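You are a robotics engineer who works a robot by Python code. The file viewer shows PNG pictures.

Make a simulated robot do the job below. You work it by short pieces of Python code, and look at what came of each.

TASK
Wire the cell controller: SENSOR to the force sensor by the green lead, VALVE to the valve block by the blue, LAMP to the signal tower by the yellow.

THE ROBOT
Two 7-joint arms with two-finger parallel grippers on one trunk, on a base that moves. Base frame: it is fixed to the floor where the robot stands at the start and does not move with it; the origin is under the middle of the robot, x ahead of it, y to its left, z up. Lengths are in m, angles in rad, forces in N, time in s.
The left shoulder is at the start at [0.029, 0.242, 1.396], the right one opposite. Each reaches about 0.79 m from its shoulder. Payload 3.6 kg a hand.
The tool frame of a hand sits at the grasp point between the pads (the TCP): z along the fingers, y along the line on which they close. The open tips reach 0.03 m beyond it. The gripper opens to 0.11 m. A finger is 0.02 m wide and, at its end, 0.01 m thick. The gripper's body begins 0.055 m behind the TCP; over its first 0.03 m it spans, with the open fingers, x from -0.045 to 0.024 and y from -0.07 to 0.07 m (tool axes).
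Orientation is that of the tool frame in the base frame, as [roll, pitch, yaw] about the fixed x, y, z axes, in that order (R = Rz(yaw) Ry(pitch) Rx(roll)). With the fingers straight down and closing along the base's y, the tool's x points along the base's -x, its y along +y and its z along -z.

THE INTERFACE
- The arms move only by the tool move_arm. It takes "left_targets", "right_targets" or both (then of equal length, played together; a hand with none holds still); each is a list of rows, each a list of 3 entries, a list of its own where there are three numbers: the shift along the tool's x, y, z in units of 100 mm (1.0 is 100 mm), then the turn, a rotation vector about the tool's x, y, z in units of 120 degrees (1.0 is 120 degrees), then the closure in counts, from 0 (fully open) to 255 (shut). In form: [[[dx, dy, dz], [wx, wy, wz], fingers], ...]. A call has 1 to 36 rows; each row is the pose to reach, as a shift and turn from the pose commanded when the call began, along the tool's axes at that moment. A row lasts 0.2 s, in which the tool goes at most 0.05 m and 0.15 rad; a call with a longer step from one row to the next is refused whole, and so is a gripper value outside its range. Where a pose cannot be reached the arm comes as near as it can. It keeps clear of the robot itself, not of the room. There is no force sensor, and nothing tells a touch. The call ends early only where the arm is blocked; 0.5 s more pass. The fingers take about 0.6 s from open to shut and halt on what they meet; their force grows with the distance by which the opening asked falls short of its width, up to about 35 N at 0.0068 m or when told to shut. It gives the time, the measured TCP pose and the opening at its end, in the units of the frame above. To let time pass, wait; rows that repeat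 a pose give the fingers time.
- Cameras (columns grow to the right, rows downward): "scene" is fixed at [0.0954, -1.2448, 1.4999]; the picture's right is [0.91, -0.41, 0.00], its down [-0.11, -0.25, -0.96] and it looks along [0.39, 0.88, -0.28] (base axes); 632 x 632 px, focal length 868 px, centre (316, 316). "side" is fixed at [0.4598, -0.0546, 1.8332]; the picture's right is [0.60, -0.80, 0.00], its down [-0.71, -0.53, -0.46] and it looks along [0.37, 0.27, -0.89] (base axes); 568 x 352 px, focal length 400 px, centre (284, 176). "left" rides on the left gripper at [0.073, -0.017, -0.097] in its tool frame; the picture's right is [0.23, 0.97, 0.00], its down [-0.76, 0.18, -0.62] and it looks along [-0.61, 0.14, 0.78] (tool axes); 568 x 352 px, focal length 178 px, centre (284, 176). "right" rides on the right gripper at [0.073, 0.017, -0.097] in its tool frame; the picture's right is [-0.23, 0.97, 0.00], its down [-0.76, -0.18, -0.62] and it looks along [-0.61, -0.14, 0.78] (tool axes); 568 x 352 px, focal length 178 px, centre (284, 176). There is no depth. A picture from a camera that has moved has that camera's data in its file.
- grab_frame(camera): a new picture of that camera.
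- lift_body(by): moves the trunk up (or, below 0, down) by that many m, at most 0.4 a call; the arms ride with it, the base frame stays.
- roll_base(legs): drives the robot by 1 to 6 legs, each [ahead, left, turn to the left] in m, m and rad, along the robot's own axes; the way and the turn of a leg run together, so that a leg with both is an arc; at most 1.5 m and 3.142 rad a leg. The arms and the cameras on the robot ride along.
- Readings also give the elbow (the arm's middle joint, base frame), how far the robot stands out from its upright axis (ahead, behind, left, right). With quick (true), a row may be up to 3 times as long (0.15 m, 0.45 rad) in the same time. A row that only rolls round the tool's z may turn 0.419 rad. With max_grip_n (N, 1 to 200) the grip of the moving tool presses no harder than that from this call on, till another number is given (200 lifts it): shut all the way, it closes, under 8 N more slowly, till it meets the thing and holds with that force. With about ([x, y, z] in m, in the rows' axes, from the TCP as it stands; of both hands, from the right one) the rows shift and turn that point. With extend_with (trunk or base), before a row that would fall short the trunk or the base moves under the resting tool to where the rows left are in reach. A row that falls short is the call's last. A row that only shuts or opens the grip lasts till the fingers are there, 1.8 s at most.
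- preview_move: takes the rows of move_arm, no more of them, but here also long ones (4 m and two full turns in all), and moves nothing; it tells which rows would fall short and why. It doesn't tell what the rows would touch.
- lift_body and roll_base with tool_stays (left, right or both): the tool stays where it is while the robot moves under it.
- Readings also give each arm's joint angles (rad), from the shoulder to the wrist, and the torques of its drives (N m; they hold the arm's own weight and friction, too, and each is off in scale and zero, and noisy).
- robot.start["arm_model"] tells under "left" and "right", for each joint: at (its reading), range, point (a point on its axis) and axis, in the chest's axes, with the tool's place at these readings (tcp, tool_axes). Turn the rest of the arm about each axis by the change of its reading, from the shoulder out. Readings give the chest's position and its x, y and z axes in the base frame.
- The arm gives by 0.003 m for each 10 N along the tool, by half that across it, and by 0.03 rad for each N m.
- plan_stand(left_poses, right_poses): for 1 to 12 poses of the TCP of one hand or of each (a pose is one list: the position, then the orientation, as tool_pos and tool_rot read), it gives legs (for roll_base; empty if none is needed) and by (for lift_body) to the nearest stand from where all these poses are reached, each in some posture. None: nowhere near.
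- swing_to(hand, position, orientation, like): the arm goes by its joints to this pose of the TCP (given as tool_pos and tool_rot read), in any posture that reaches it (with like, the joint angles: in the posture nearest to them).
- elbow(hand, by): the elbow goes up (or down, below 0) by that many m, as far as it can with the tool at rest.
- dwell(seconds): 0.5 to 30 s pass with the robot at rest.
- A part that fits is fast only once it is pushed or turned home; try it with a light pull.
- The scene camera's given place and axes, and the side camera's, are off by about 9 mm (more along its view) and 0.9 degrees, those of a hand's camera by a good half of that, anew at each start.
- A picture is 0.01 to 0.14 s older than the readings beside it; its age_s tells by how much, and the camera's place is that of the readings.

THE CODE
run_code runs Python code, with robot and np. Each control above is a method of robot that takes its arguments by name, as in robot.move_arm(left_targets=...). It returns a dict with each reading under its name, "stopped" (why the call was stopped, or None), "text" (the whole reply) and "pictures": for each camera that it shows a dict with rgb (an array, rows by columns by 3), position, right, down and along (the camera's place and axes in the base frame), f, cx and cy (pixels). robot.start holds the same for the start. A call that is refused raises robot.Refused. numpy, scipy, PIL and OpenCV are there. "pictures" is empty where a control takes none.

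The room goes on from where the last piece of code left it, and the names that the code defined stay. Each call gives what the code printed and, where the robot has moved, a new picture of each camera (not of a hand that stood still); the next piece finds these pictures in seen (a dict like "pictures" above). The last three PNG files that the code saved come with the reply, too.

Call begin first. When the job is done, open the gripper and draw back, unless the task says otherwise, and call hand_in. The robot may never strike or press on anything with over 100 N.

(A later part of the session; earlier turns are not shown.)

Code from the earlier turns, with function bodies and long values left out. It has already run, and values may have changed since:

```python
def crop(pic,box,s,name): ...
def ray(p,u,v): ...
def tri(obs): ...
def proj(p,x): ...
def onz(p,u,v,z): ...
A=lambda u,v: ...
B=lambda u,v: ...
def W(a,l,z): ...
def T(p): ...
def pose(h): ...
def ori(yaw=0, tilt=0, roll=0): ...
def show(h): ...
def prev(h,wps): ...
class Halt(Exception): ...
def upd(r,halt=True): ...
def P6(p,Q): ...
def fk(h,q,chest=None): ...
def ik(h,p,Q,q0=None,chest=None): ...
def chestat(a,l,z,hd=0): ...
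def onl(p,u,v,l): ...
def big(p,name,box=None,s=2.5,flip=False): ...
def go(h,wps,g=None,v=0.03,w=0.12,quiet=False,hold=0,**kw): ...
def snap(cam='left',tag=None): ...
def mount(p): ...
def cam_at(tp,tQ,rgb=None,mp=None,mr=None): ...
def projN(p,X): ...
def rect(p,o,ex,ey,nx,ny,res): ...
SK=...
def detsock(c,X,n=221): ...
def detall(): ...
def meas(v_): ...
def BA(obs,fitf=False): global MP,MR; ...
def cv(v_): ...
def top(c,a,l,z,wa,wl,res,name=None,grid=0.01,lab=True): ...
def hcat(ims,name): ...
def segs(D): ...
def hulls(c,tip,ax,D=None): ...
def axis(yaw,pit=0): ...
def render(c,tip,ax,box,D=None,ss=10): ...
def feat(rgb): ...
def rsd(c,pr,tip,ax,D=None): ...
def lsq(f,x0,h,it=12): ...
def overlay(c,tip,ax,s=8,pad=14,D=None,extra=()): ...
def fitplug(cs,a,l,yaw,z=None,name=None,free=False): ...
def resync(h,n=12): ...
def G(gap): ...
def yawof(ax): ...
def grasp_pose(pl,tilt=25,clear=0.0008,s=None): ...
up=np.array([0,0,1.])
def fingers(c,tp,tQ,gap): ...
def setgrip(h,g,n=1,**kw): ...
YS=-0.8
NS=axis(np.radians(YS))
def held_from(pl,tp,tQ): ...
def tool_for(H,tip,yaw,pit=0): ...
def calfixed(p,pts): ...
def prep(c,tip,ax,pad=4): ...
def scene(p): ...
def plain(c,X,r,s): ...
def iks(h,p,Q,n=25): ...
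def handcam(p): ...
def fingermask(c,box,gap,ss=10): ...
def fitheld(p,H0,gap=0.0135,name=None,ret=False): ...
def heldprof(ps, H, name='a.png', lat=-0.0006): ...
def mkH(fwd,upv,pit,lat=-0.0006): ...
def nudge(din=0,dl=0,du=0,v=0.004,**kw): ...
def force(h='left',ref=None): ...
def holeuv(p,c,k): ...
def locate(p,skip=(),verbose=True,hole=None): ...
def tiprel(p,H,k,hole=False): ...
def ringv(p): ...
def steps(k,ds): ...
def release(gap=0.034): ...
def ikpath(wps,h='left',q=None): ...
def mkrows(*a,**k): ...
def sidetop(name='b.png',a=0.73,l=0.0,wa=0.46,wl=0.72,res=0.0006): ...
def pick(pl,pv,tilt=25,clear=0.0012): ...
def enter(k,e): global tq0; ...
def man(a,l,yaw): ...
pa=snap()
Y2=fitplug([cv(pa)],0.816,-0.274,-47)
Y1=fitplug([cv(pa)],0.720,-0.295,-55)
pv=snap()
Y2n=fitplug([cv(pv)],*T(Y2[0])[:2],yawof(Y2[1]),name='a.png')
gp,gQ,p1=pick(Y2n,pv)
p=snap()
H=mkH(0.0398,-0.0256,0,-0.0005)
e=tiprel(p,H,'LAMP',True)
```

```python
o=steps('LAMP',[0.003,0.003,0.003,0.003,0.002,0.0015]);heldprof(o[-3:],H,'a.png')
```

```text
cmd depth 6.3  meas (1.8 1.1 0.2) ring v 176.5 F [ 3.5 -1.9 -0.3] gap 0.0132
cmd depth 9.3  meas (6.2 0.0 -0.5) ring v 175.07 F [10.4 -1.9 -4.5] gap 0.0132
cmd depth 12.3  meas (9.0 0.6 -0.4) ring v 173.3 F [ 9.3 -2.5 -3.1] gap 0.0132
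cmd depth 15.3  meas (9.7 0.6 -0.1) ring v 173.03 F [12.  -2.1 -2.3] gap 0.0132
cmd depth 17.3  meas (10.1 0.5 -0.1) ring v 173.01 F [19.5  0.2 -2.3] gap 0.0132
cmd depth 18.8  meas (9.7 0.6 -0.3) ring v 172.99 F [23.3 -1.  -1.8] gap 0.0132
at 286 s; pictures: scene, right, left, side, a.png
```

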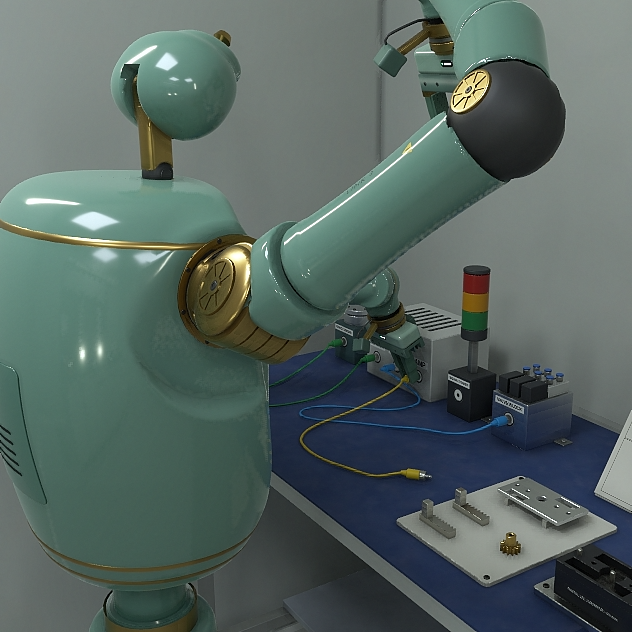

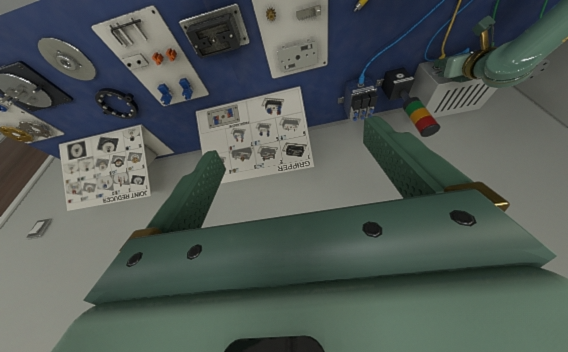

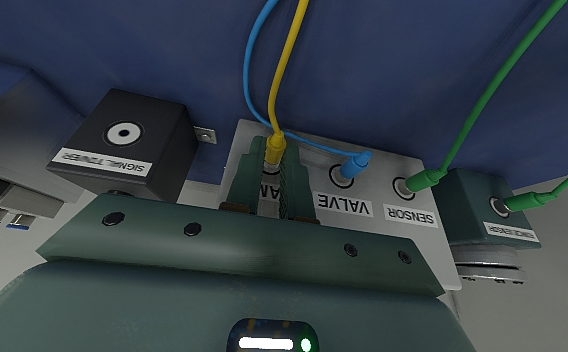

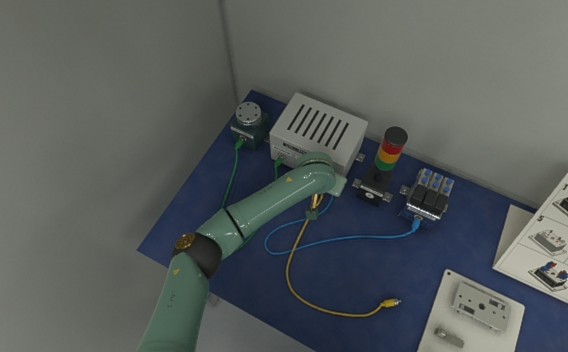

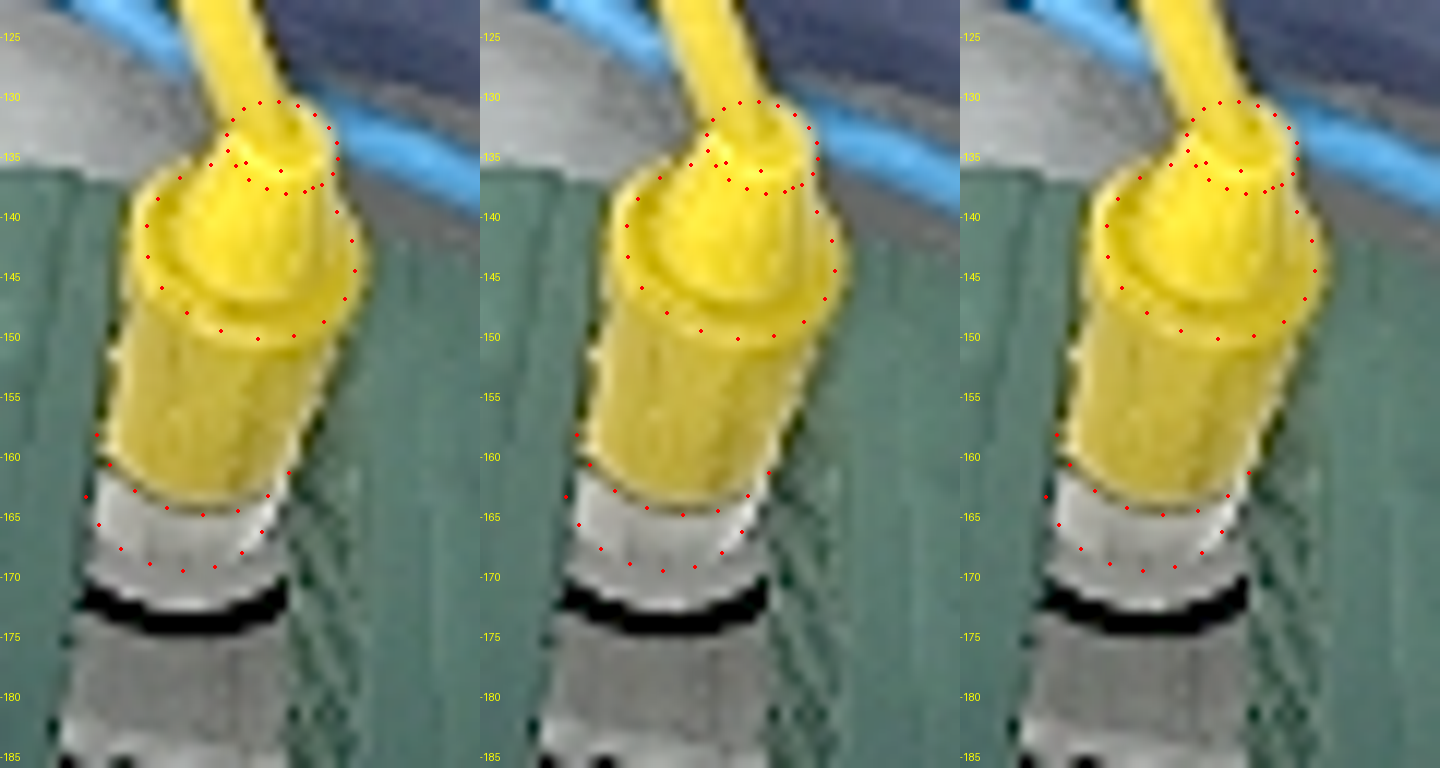

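```python
o=steps('LAMP',[-0.009,-0.0022,0.0065,-0.0045])
release()
gp,gQ=grasp_pose(Y1,25,clear=0.0015)
path=[(W(0.80,-0.08,1.0),ori(-15,25)),(W(0.72,-0.22,0.98),ori(-45,25)),(gp+up*0.04,gQ)]
prev('left',path+[(gp,gQ)])
go('left',path,v=0.025)
pv=snap();locate(pv)
Y1n=fitplug([cv(pv)],*T(Y1[0])[:2],yawof(Y1[1]),name='a.png')
```

```text
cmd depth 9.8  meas (10.1 0.7 -0.4) ring v 173.03 F [ 2.7 -1.1 -3.1] gap 0.0132
cmd depth 7.6  meas (10.1 0.6 -0.4) ring v 173.05 F [-6.3 -2.3 -4. ] gap 0.0132
cmd depth 14.1  meas (10.2 0.3 -0.4) ring v 173.04 F [ 8.8 -1.3 -5.2] gap 0.0132
cmd depth 9.6  meas (10.3 0.2 -0.4) ring v 173.04 F [ 0.3 -1.7 -5.1] gap 0.0132
every row is in reach
left T [ 0.6966 -0.261   0.9345] yaw -52.4 tilt 24.8 roll 0.2 gap 0.0344 elb [0.54  0.063 1.057] q [0.857, 0.342, -1.155, 1.84, 1.222, -1.681, 0.848] t 294.4
   err mm [-0.5  2.   1.6] deg [ 0.27 -0.03  0.18]
  located by ['tower'] vs cmd mm [-0.3  1.7  1.3] [ 0.12 -0.02  0.08]
tip a 0.7215 l -0.2937 yaw -52.7 z 0.8675 pitch 0.0 rms 0.0383
at 294 s; pictures: scene, right, left, side, a.png
```

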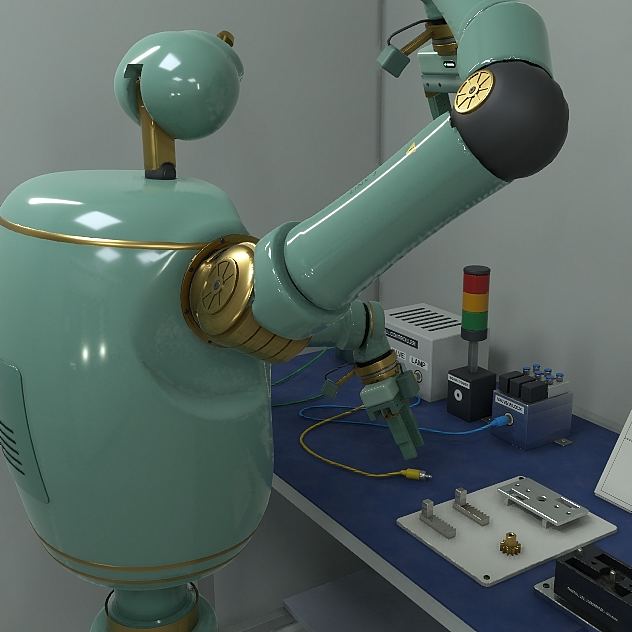

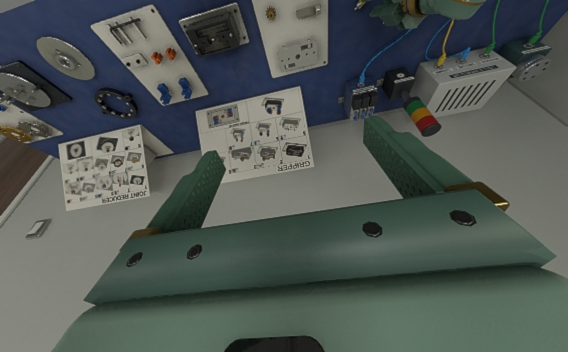

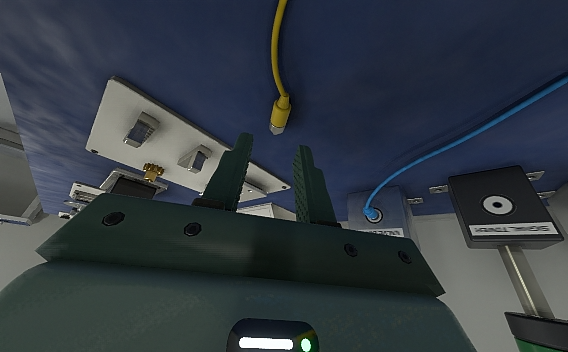

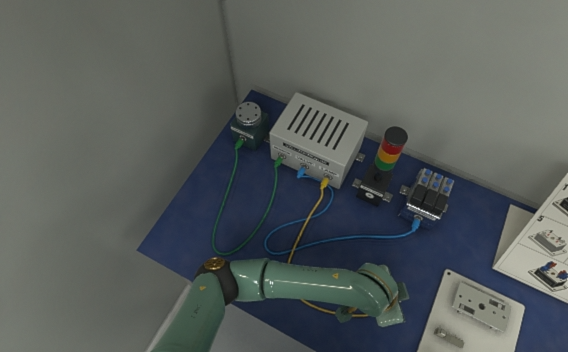

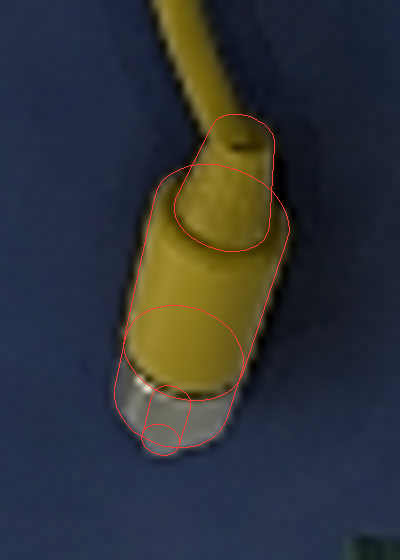

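```python
gp,gQ,p1=pick(Y1n,pv,clear=0.0008)
H=mkH(0.0395,-0.026,0,-0.0005)
go('left',[(gp+up*0.04,gQ),(W(0.73,-0.22,0.99),ori(-30,25)),(W(0.80,-0.15,0.99),ori(-5,25)),(W(0.835,-0.129,0.955),ori(0,25))],v=0.018,w=0.08)
go('left',[tool_for(H,SK['tower']-NS*0.015,YS)],v=0.01)
p=snap();e=tiprel(p,H,'tower',True);heldprof([p1,p],H,'a.png',lat=-0.0005)
```

```text
left T [ 0.6989 -0.2622  0.8923] yaw -52.4 tilt 24.8 roll 0.2 gap 0.0139 elb [0.525 0.061 1.045] q [0.796, 0.332, -1.176, 1.744, 1.114, -1.55, 0.747] t 296.5
   err mm [0.2 1.9 0.1] deg [0.31 0.   0.25]
left T [ 0.832  -0.1298  0.9545] yaw 0.2 tilt 24.9 roll 0.2 gap 0.014 elb [0.562 0.086 1.091] q [0.97, 0.4, -1.011, 1.546, 1.15, -1.803, 1.464] t 300.4
   err mm [-3.  -0.8 -0.5] deg [0.19 0.13 0.24]
left T [ 0.87   -0.1284  0.9303] yaw -0.9 tilt 24.9 roll -0.1 gap 0.0139 elb [0.569 0.064 1.094] q [1.004, 0.326, -1.014, 1.311, 1.075, -1.621, 1.274] t 301.7
   err mm [ 0.9 -0.6 -0.5] deg [-0.08  0.13 -0.06]
  hole [268.141  173.7117] area 30.4
  located by ['tower'] vs cmd mm [ 1.  -0.5 -0.3] [-0.04  0.06 -0.05]
  tip rel tower mm (in,left,up) [-14.   -0.5  -0.3] yaw -0.1 pitch -0.1
at 302 s; pictures: scene, left, side, a.png
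```

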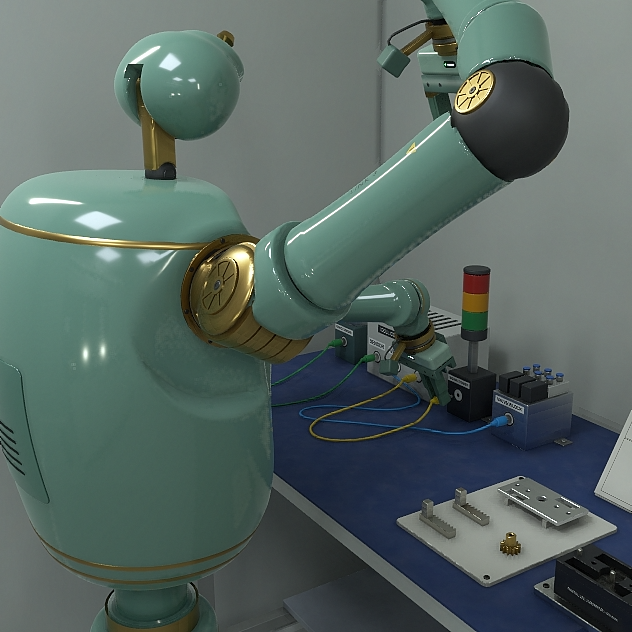

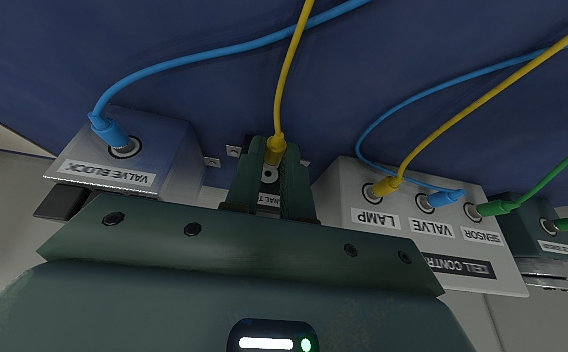

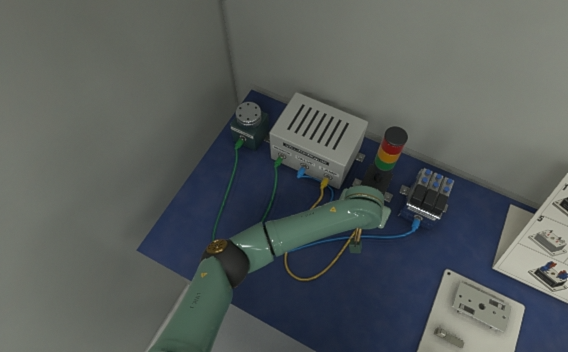

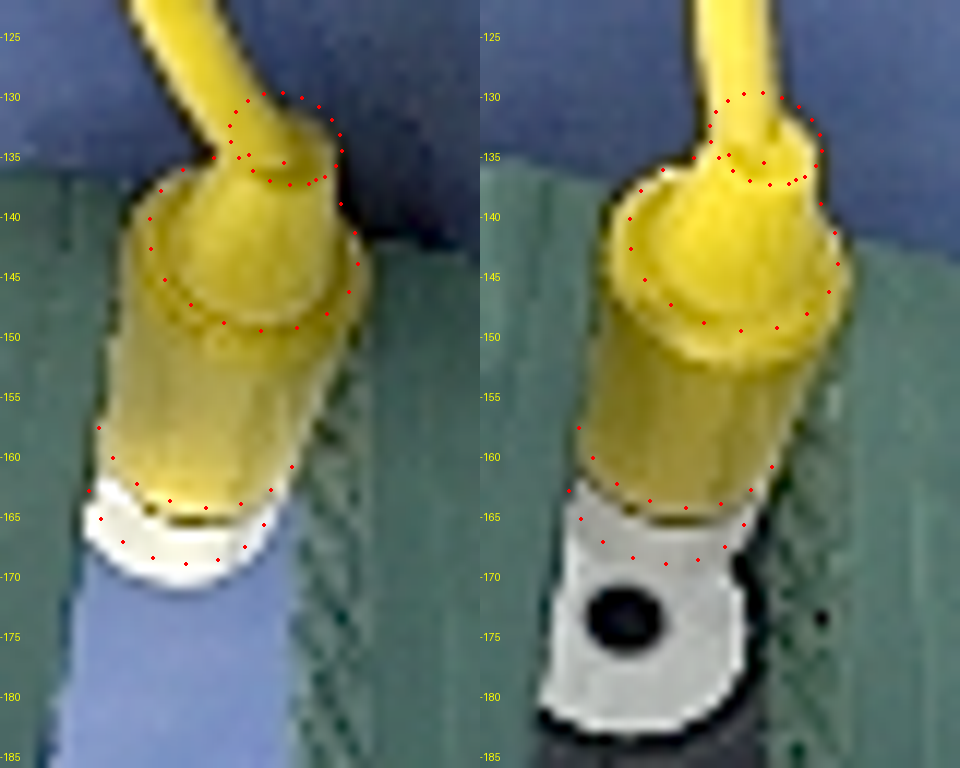

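```python
H=mkH(0.0402,-0.0250,0,-0.0005)
e=tiprel(p,H,'tower',True)
enter('tower',e)
```

```text
hole [268.141  173.7117] area 30.4
  located by ['tower'] vs cmd mm [ 1.  -0.5 -0.3] [-0.04  0.06 -0.05]
  tip rel tower mm (in,left,up) [-13.3  -0.5   0.7] yaw -0.1 pitch -0.1
  hole [266.863  173.4217] area 31.4
  located by ['tower'] vs cmd mm [-0.3  0.4 -0.5] [-0.    0.04 -0.04]
  tip rel tower mm (in,left,up) [-11.3   0.9  -0.3] yaw -0.0 pitch -0.0
  located by [] vs cmd mm [-1.2 -1.3  0.2] [-0.05  0.06 -0.04]
  tip rel tower mm (in,left,up) [-2.9 -1.8  0.7] yaw -0.0 pitch -0.1
cmd depth 1.3  meas (1.3 0.5 0.6) ring v 177.1 F [-0.1 -0.2  0. ] gap 0.0139
cmd depth 4.3  meas (2.8 0.1 -0.4) ring v 177.03 F [ 5.4 -0.5  1.4] gap 0.0139
at 305 s; pictures: scene, left, side, a.png
```

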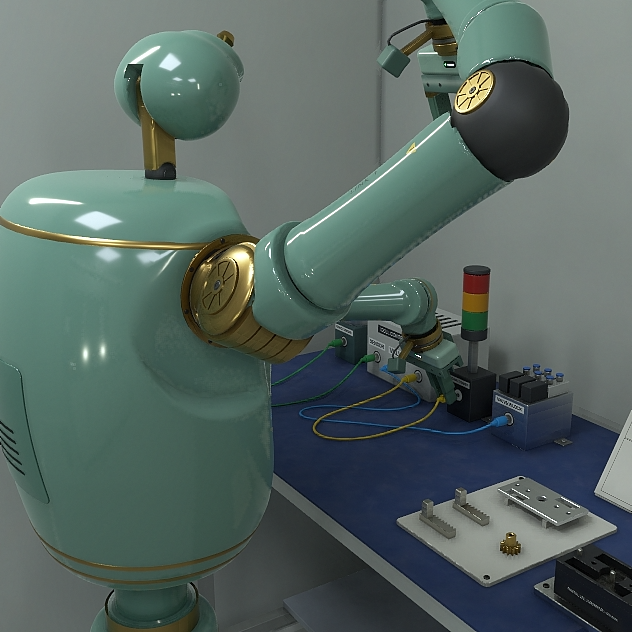

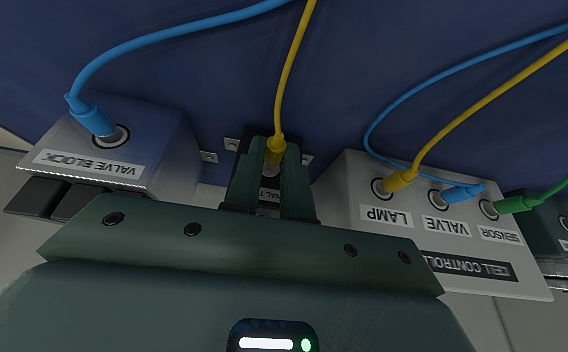

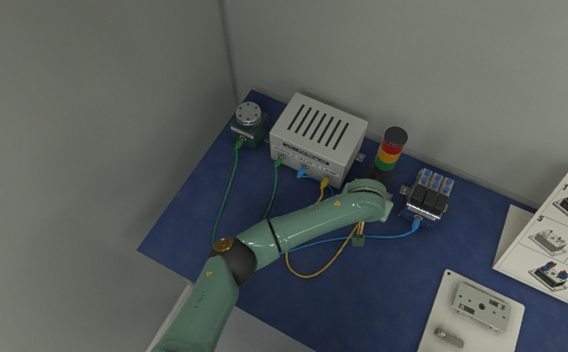

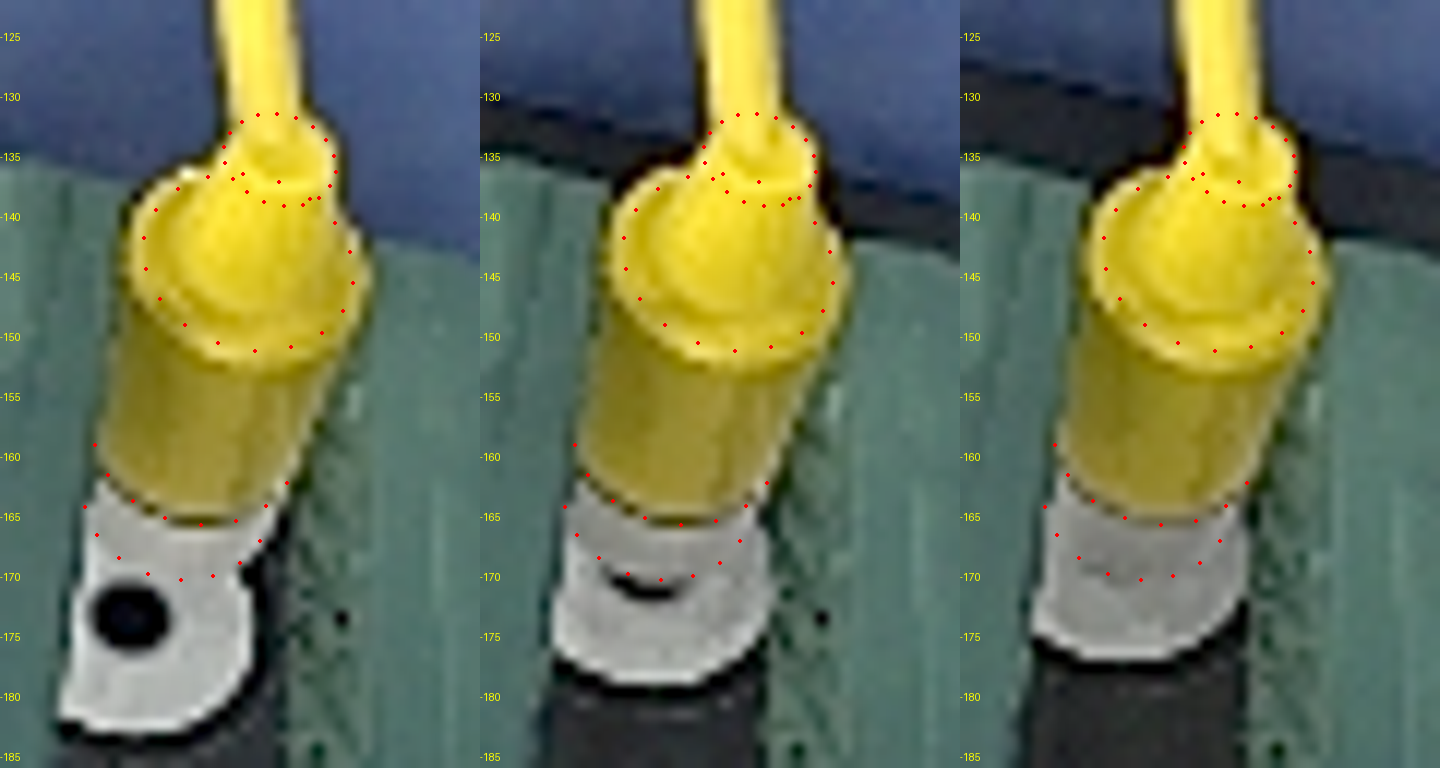

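```python
o=steps('tower',[0.003,0.003])
assert ringv(o[-1])<176.3
o=steps('tower',[0.003,0.003,0.002,0.001]);heldprof(o[-3:],H,'a.png')
```

```text
cmd depth 7.3  meas (4.8 0.7 -0.4) ring v 176.01 F [ 9.6 -0.8  2.1] gap 0.0139
cmd depth 10.3  meas (7.0 1.2 -0.4) ring v 175.17 F [12.7 -0.9  0.9] gap 0.0139
cmd depth 13.3  meas (10.4 0.9 0.1) ring v 173.92 F [12.1 -1.5  1. ] gap 0.0139
cmd depth 16.3  meas (10.6 0.9 -0.2) ring v 173.05 F [15.  -0.7  3. ] gap 0.0139
cmd depth 18.3  meas (10.3 0.6 -0.3) ring v 173.04 F [20.  -1.   2.9] gap 0.0139
cmd depth 19.3  meas (10.4 0.6 -0.3) ring v 173.04 F [23.7 -0.2  1.7] gap 0.0139
at 308 s; pictures: scene, right, left, side, a.png
```

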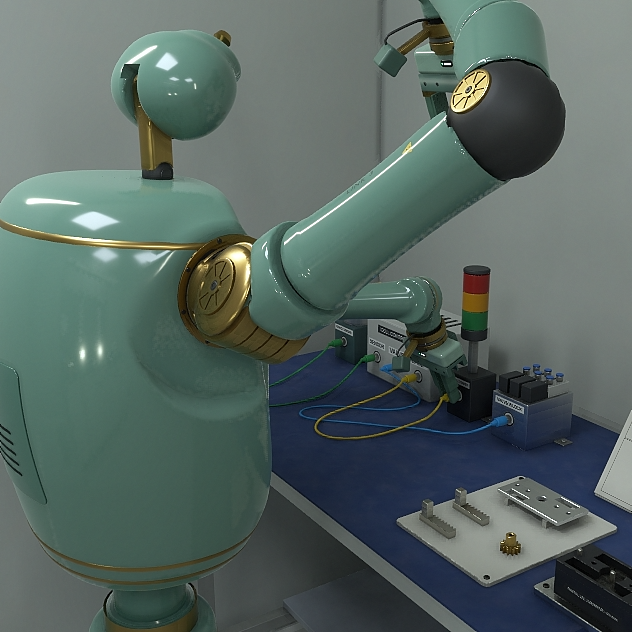

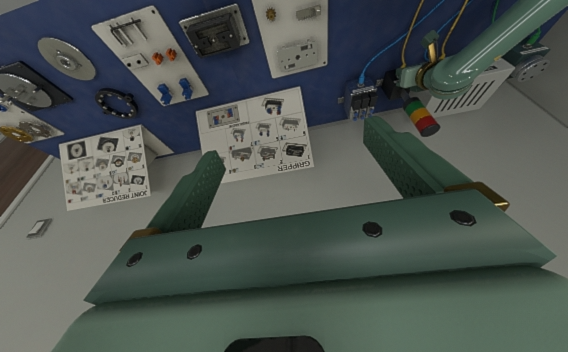

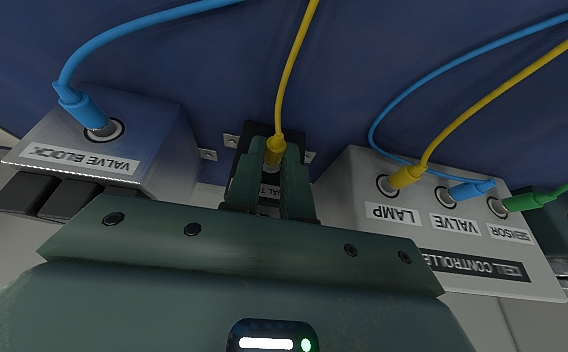

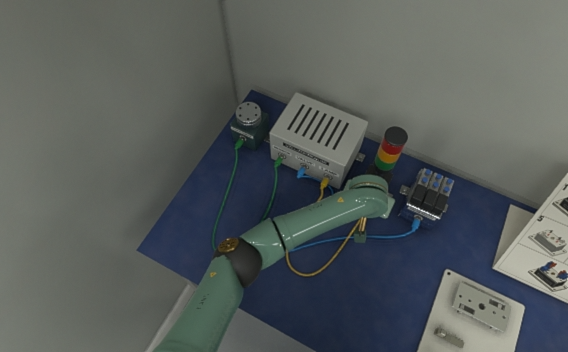

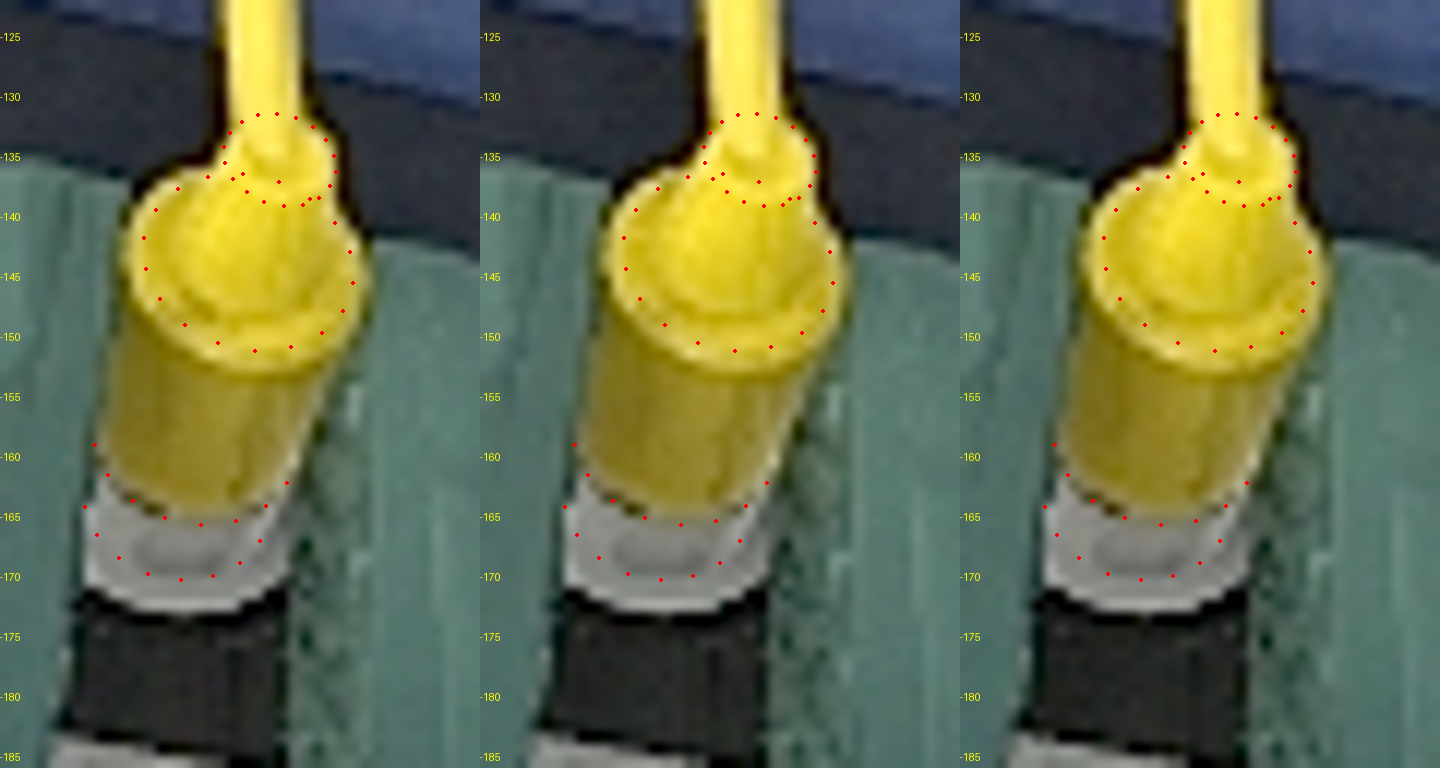

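```python
o=steps('tower',[-0.009,-0.0022,0.0065,-0.0045])
release()
ims={}
for l,ks in [(-0.17,('tower','vb')),(0.02,('VALVE','LAMP')),(0.17,('fs','SENSOR'))]:
    go('left',[(W(0.845,l,0.99),ori(0,5))],g=0,v=0.025,hold=2);p=snap();locate(p)
    for k in ks: ims[k]=overlay(cv(p),SK[k]+NS*0.0098,NS,s=9,pad=10)
    ims[l]=p
hcat([ims[k] for k in ('fs','SENSOR','VALVE')],'a.png');hcat([ims[k] for k in ('LAMP','tower','vb')],'b.png')
```

```text
cmd depth 10.3  meas (10.4 0.3 0.4) ring v 173.09 F [-1.  -1.8 -1. ] gap 0.0139
cmd depth 8.1  meas (10.6 0.4 -0.8) ring v 173.17 F [-7.7 -3.  -2.2] gap 0.0139
cmd depth 14.6  meas (11.2 0.3 -0.3) ring v 173.09 F [ 8.9 -2.1 -1.4] gap 0.0139
cmd depth 10.1  meas (10.4 0.6 -0.5) ring v 173.11 F [-1.9 -2.5 -1.7] gap 0.0139
left T [ 0.8452 -0.17    0.9887] yaw 0.0 tilt 4.9 roll -0.1 gap 0.1099 elb [0.605 0.007 1.135] q [1.175, 0.147, -0.941, 1.107, 1.562, -2.131, 1.466] t 314.5
   err mm [ 0.2 -0.  -1.3] deg [-0.09  0.07  0.03]
  located by [] vs cmd mm [ 0.4  0.7 -0.5] [-0.03  0.04 -0.  ]
left T [0.8454 0.0199 0.9886] yaw 0.0 tilt 5.0 roll -0.1 gap 0.1099 elb [0.565 0.129 1.131] q [1.077, 0.552, -0.808, 1.276, 1.66, -2.124, 1.203] t 316.7
   err mm [ 0.4 -0.1 -1.4] deg [-0.09 -0.04  0.03]
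  located by [] vs cmd mm [-0.6  0.1 -1. ] [-0.04  0.   -0.01]
left T [0.8431 0.1681 0.9888] yaw 0.0 tilt 5.0 roll -0.1 gap 0.1099 elb [0.54  0.178 1.146] q [1.072, 0.723, -0.688, 1.065, 1.628, -2.018, 0.782] t 318.7
   err mm [-1.9 -1.9 -1.2] deg [-0.09 -0.04  0.03]
  located by [] vs cmd mm [-1.2 -1.8 -1.2] [-0.03 -0.02 -0.  ]
at 319 s; pictures: scene, right, left, side, a.png, b.png
```

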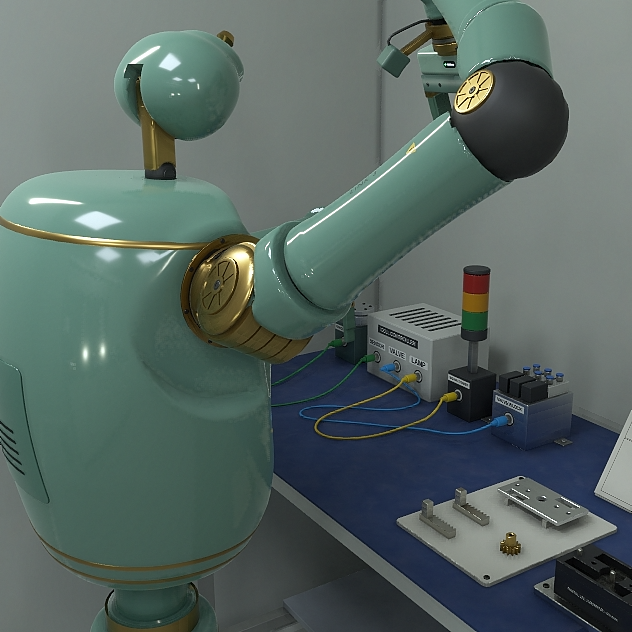

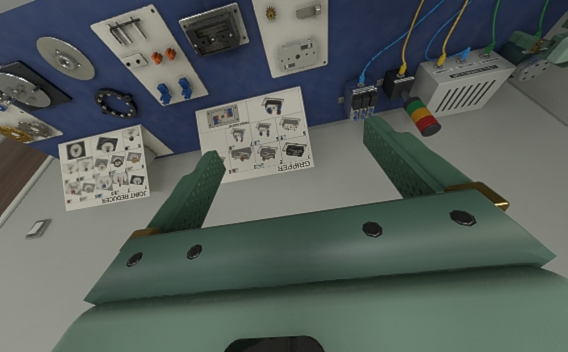

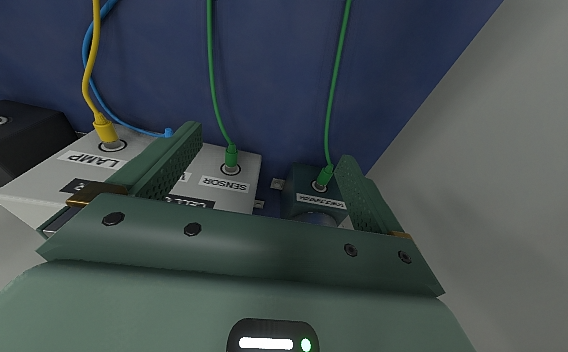

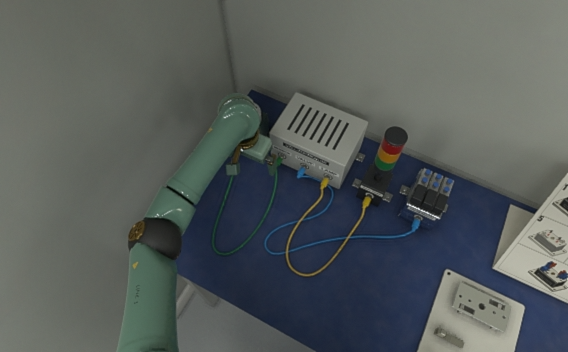

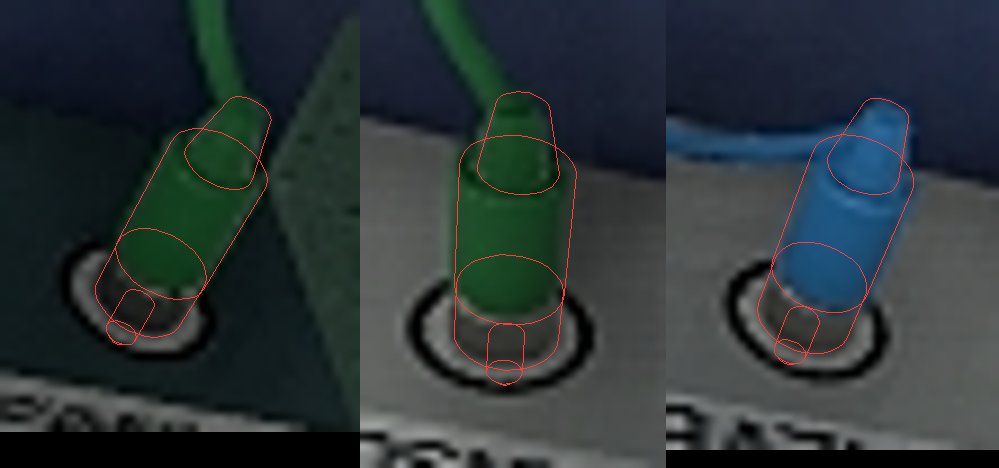

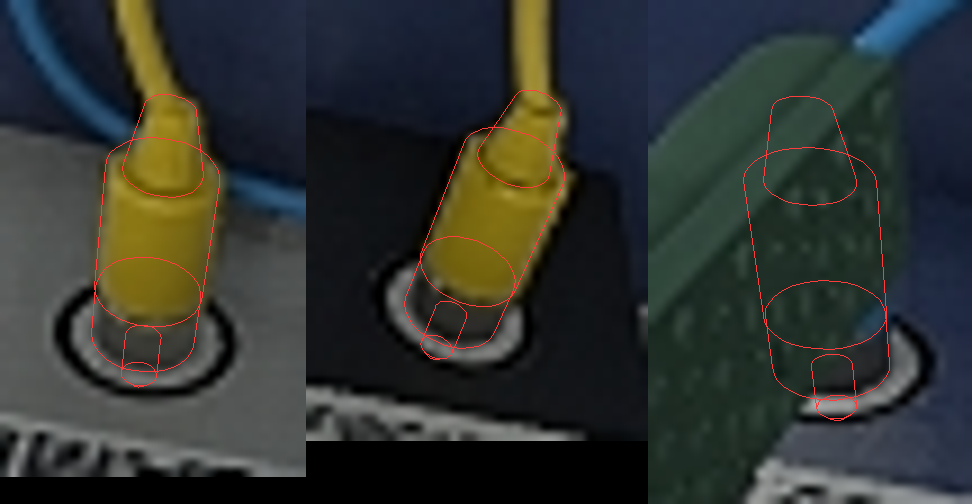

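```python
go('left',[(W(0.80,0.05,1.03),ori(0,5)),(W(0.82,-0.22,1.0),ori(-10,8))],v=0.025,hold=2);p=snap();locate(p)
overlay(cv(p),SK['vb']+NS*0.0098,NS,s=10,pad=14).save('b.png')
path=[(W(0.74,-0.1,1.10),ori(0,10)),(W(0.64,0.02,1.18),ori(0,10))]
prev('left',path);go('left',path,v=0.025)
upd(robot.dwell(seconds=5))
crop(snap('scene'),(265,255,585,475),4.2,'a.png');show('right')
```

```text
left T [ 0.8216 -0.2194  0.9994] yaw -9.7 tilt 7.9 roll -0.0 gap 0.1099 elb [ 0.606 -0.005  1.14 ] q [1.185, 0.113, -1.03, 1.223, 1.58, -2.112, 1.452] t 322.6
   err mm [ 1.6  0.6 -0.6] deg [-0.02  0.1   0.28]
  located by [] vs cmd mm [ 1.9 -0.   0.4] [0.01 0.07 0.12]
every row is in reach
left T [0.6426 0.0203 1.1786] yaw 0.1 tilt 10.1 roll -0.2 gap 0.1099 elb [0.48  0.259 1.26 ] q [1.522, 1.126, -1.028, 2.264, 2.517, -2.358, 2.009] t 326.3
   err mm [ 2.6  0.3 -1.4] deg [-0.2  -0.08  0.06]
right T [ 0.6005 -0.5008  1.4202] yaw -0.3 tilt 19.8 roll 0.1 gap 0.1101 elb [ 0.418 -0.723  1.454] q [2.71, 0.895, -1.67, 1.878, -1.878, 2.361, -2.988] t 331.3
at 331 s; pictures: scene, left, side, b.png, a.png
```

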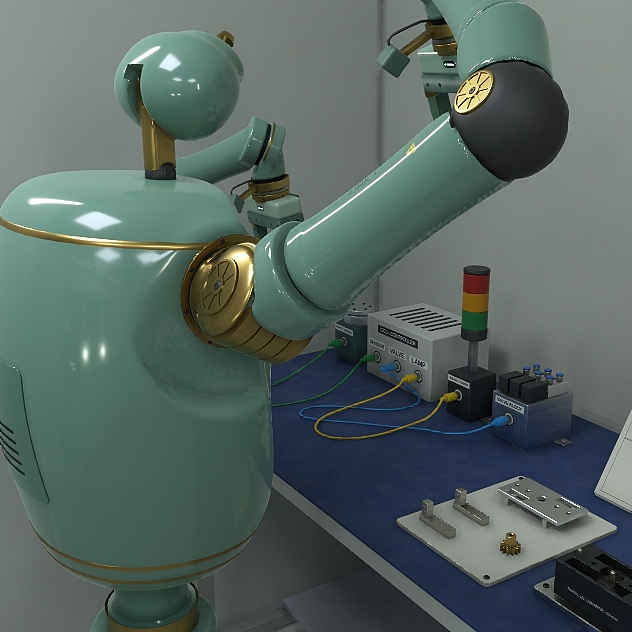

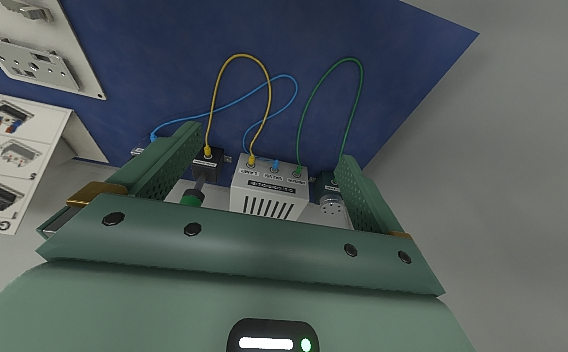

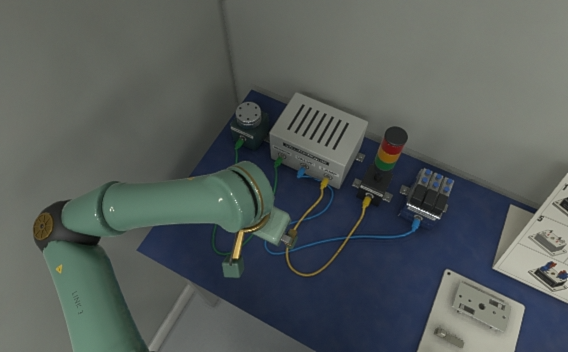

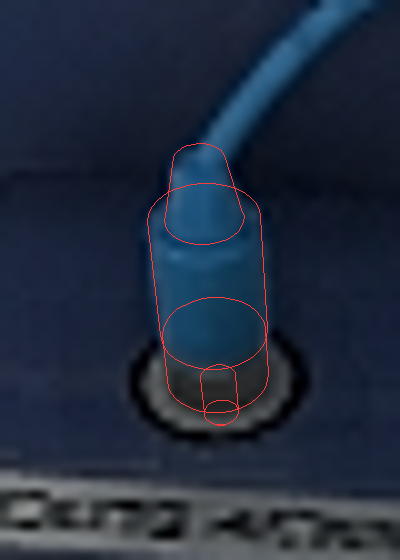

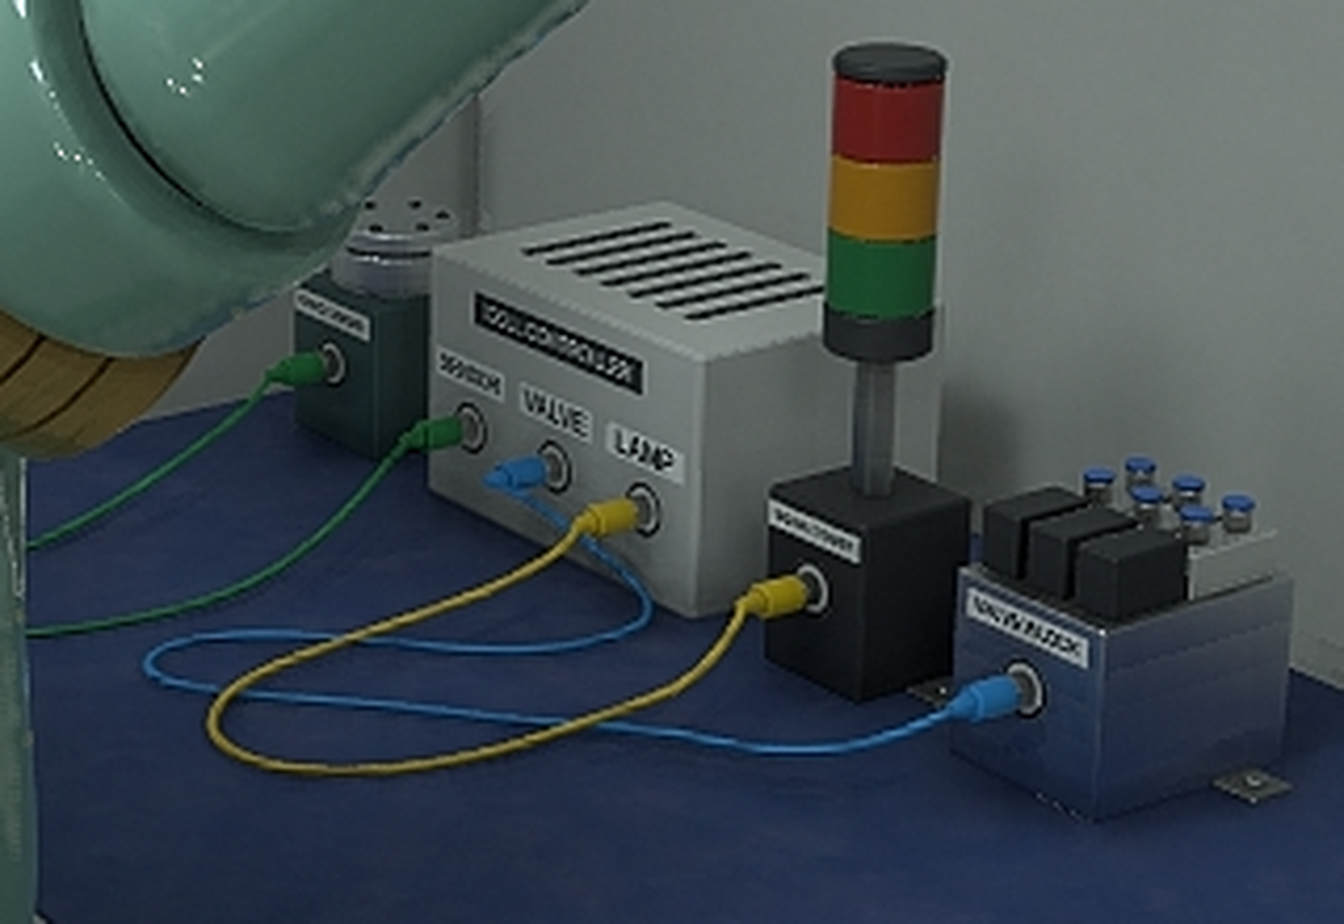

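Request:
hand_in()

```text
Handed in.
```

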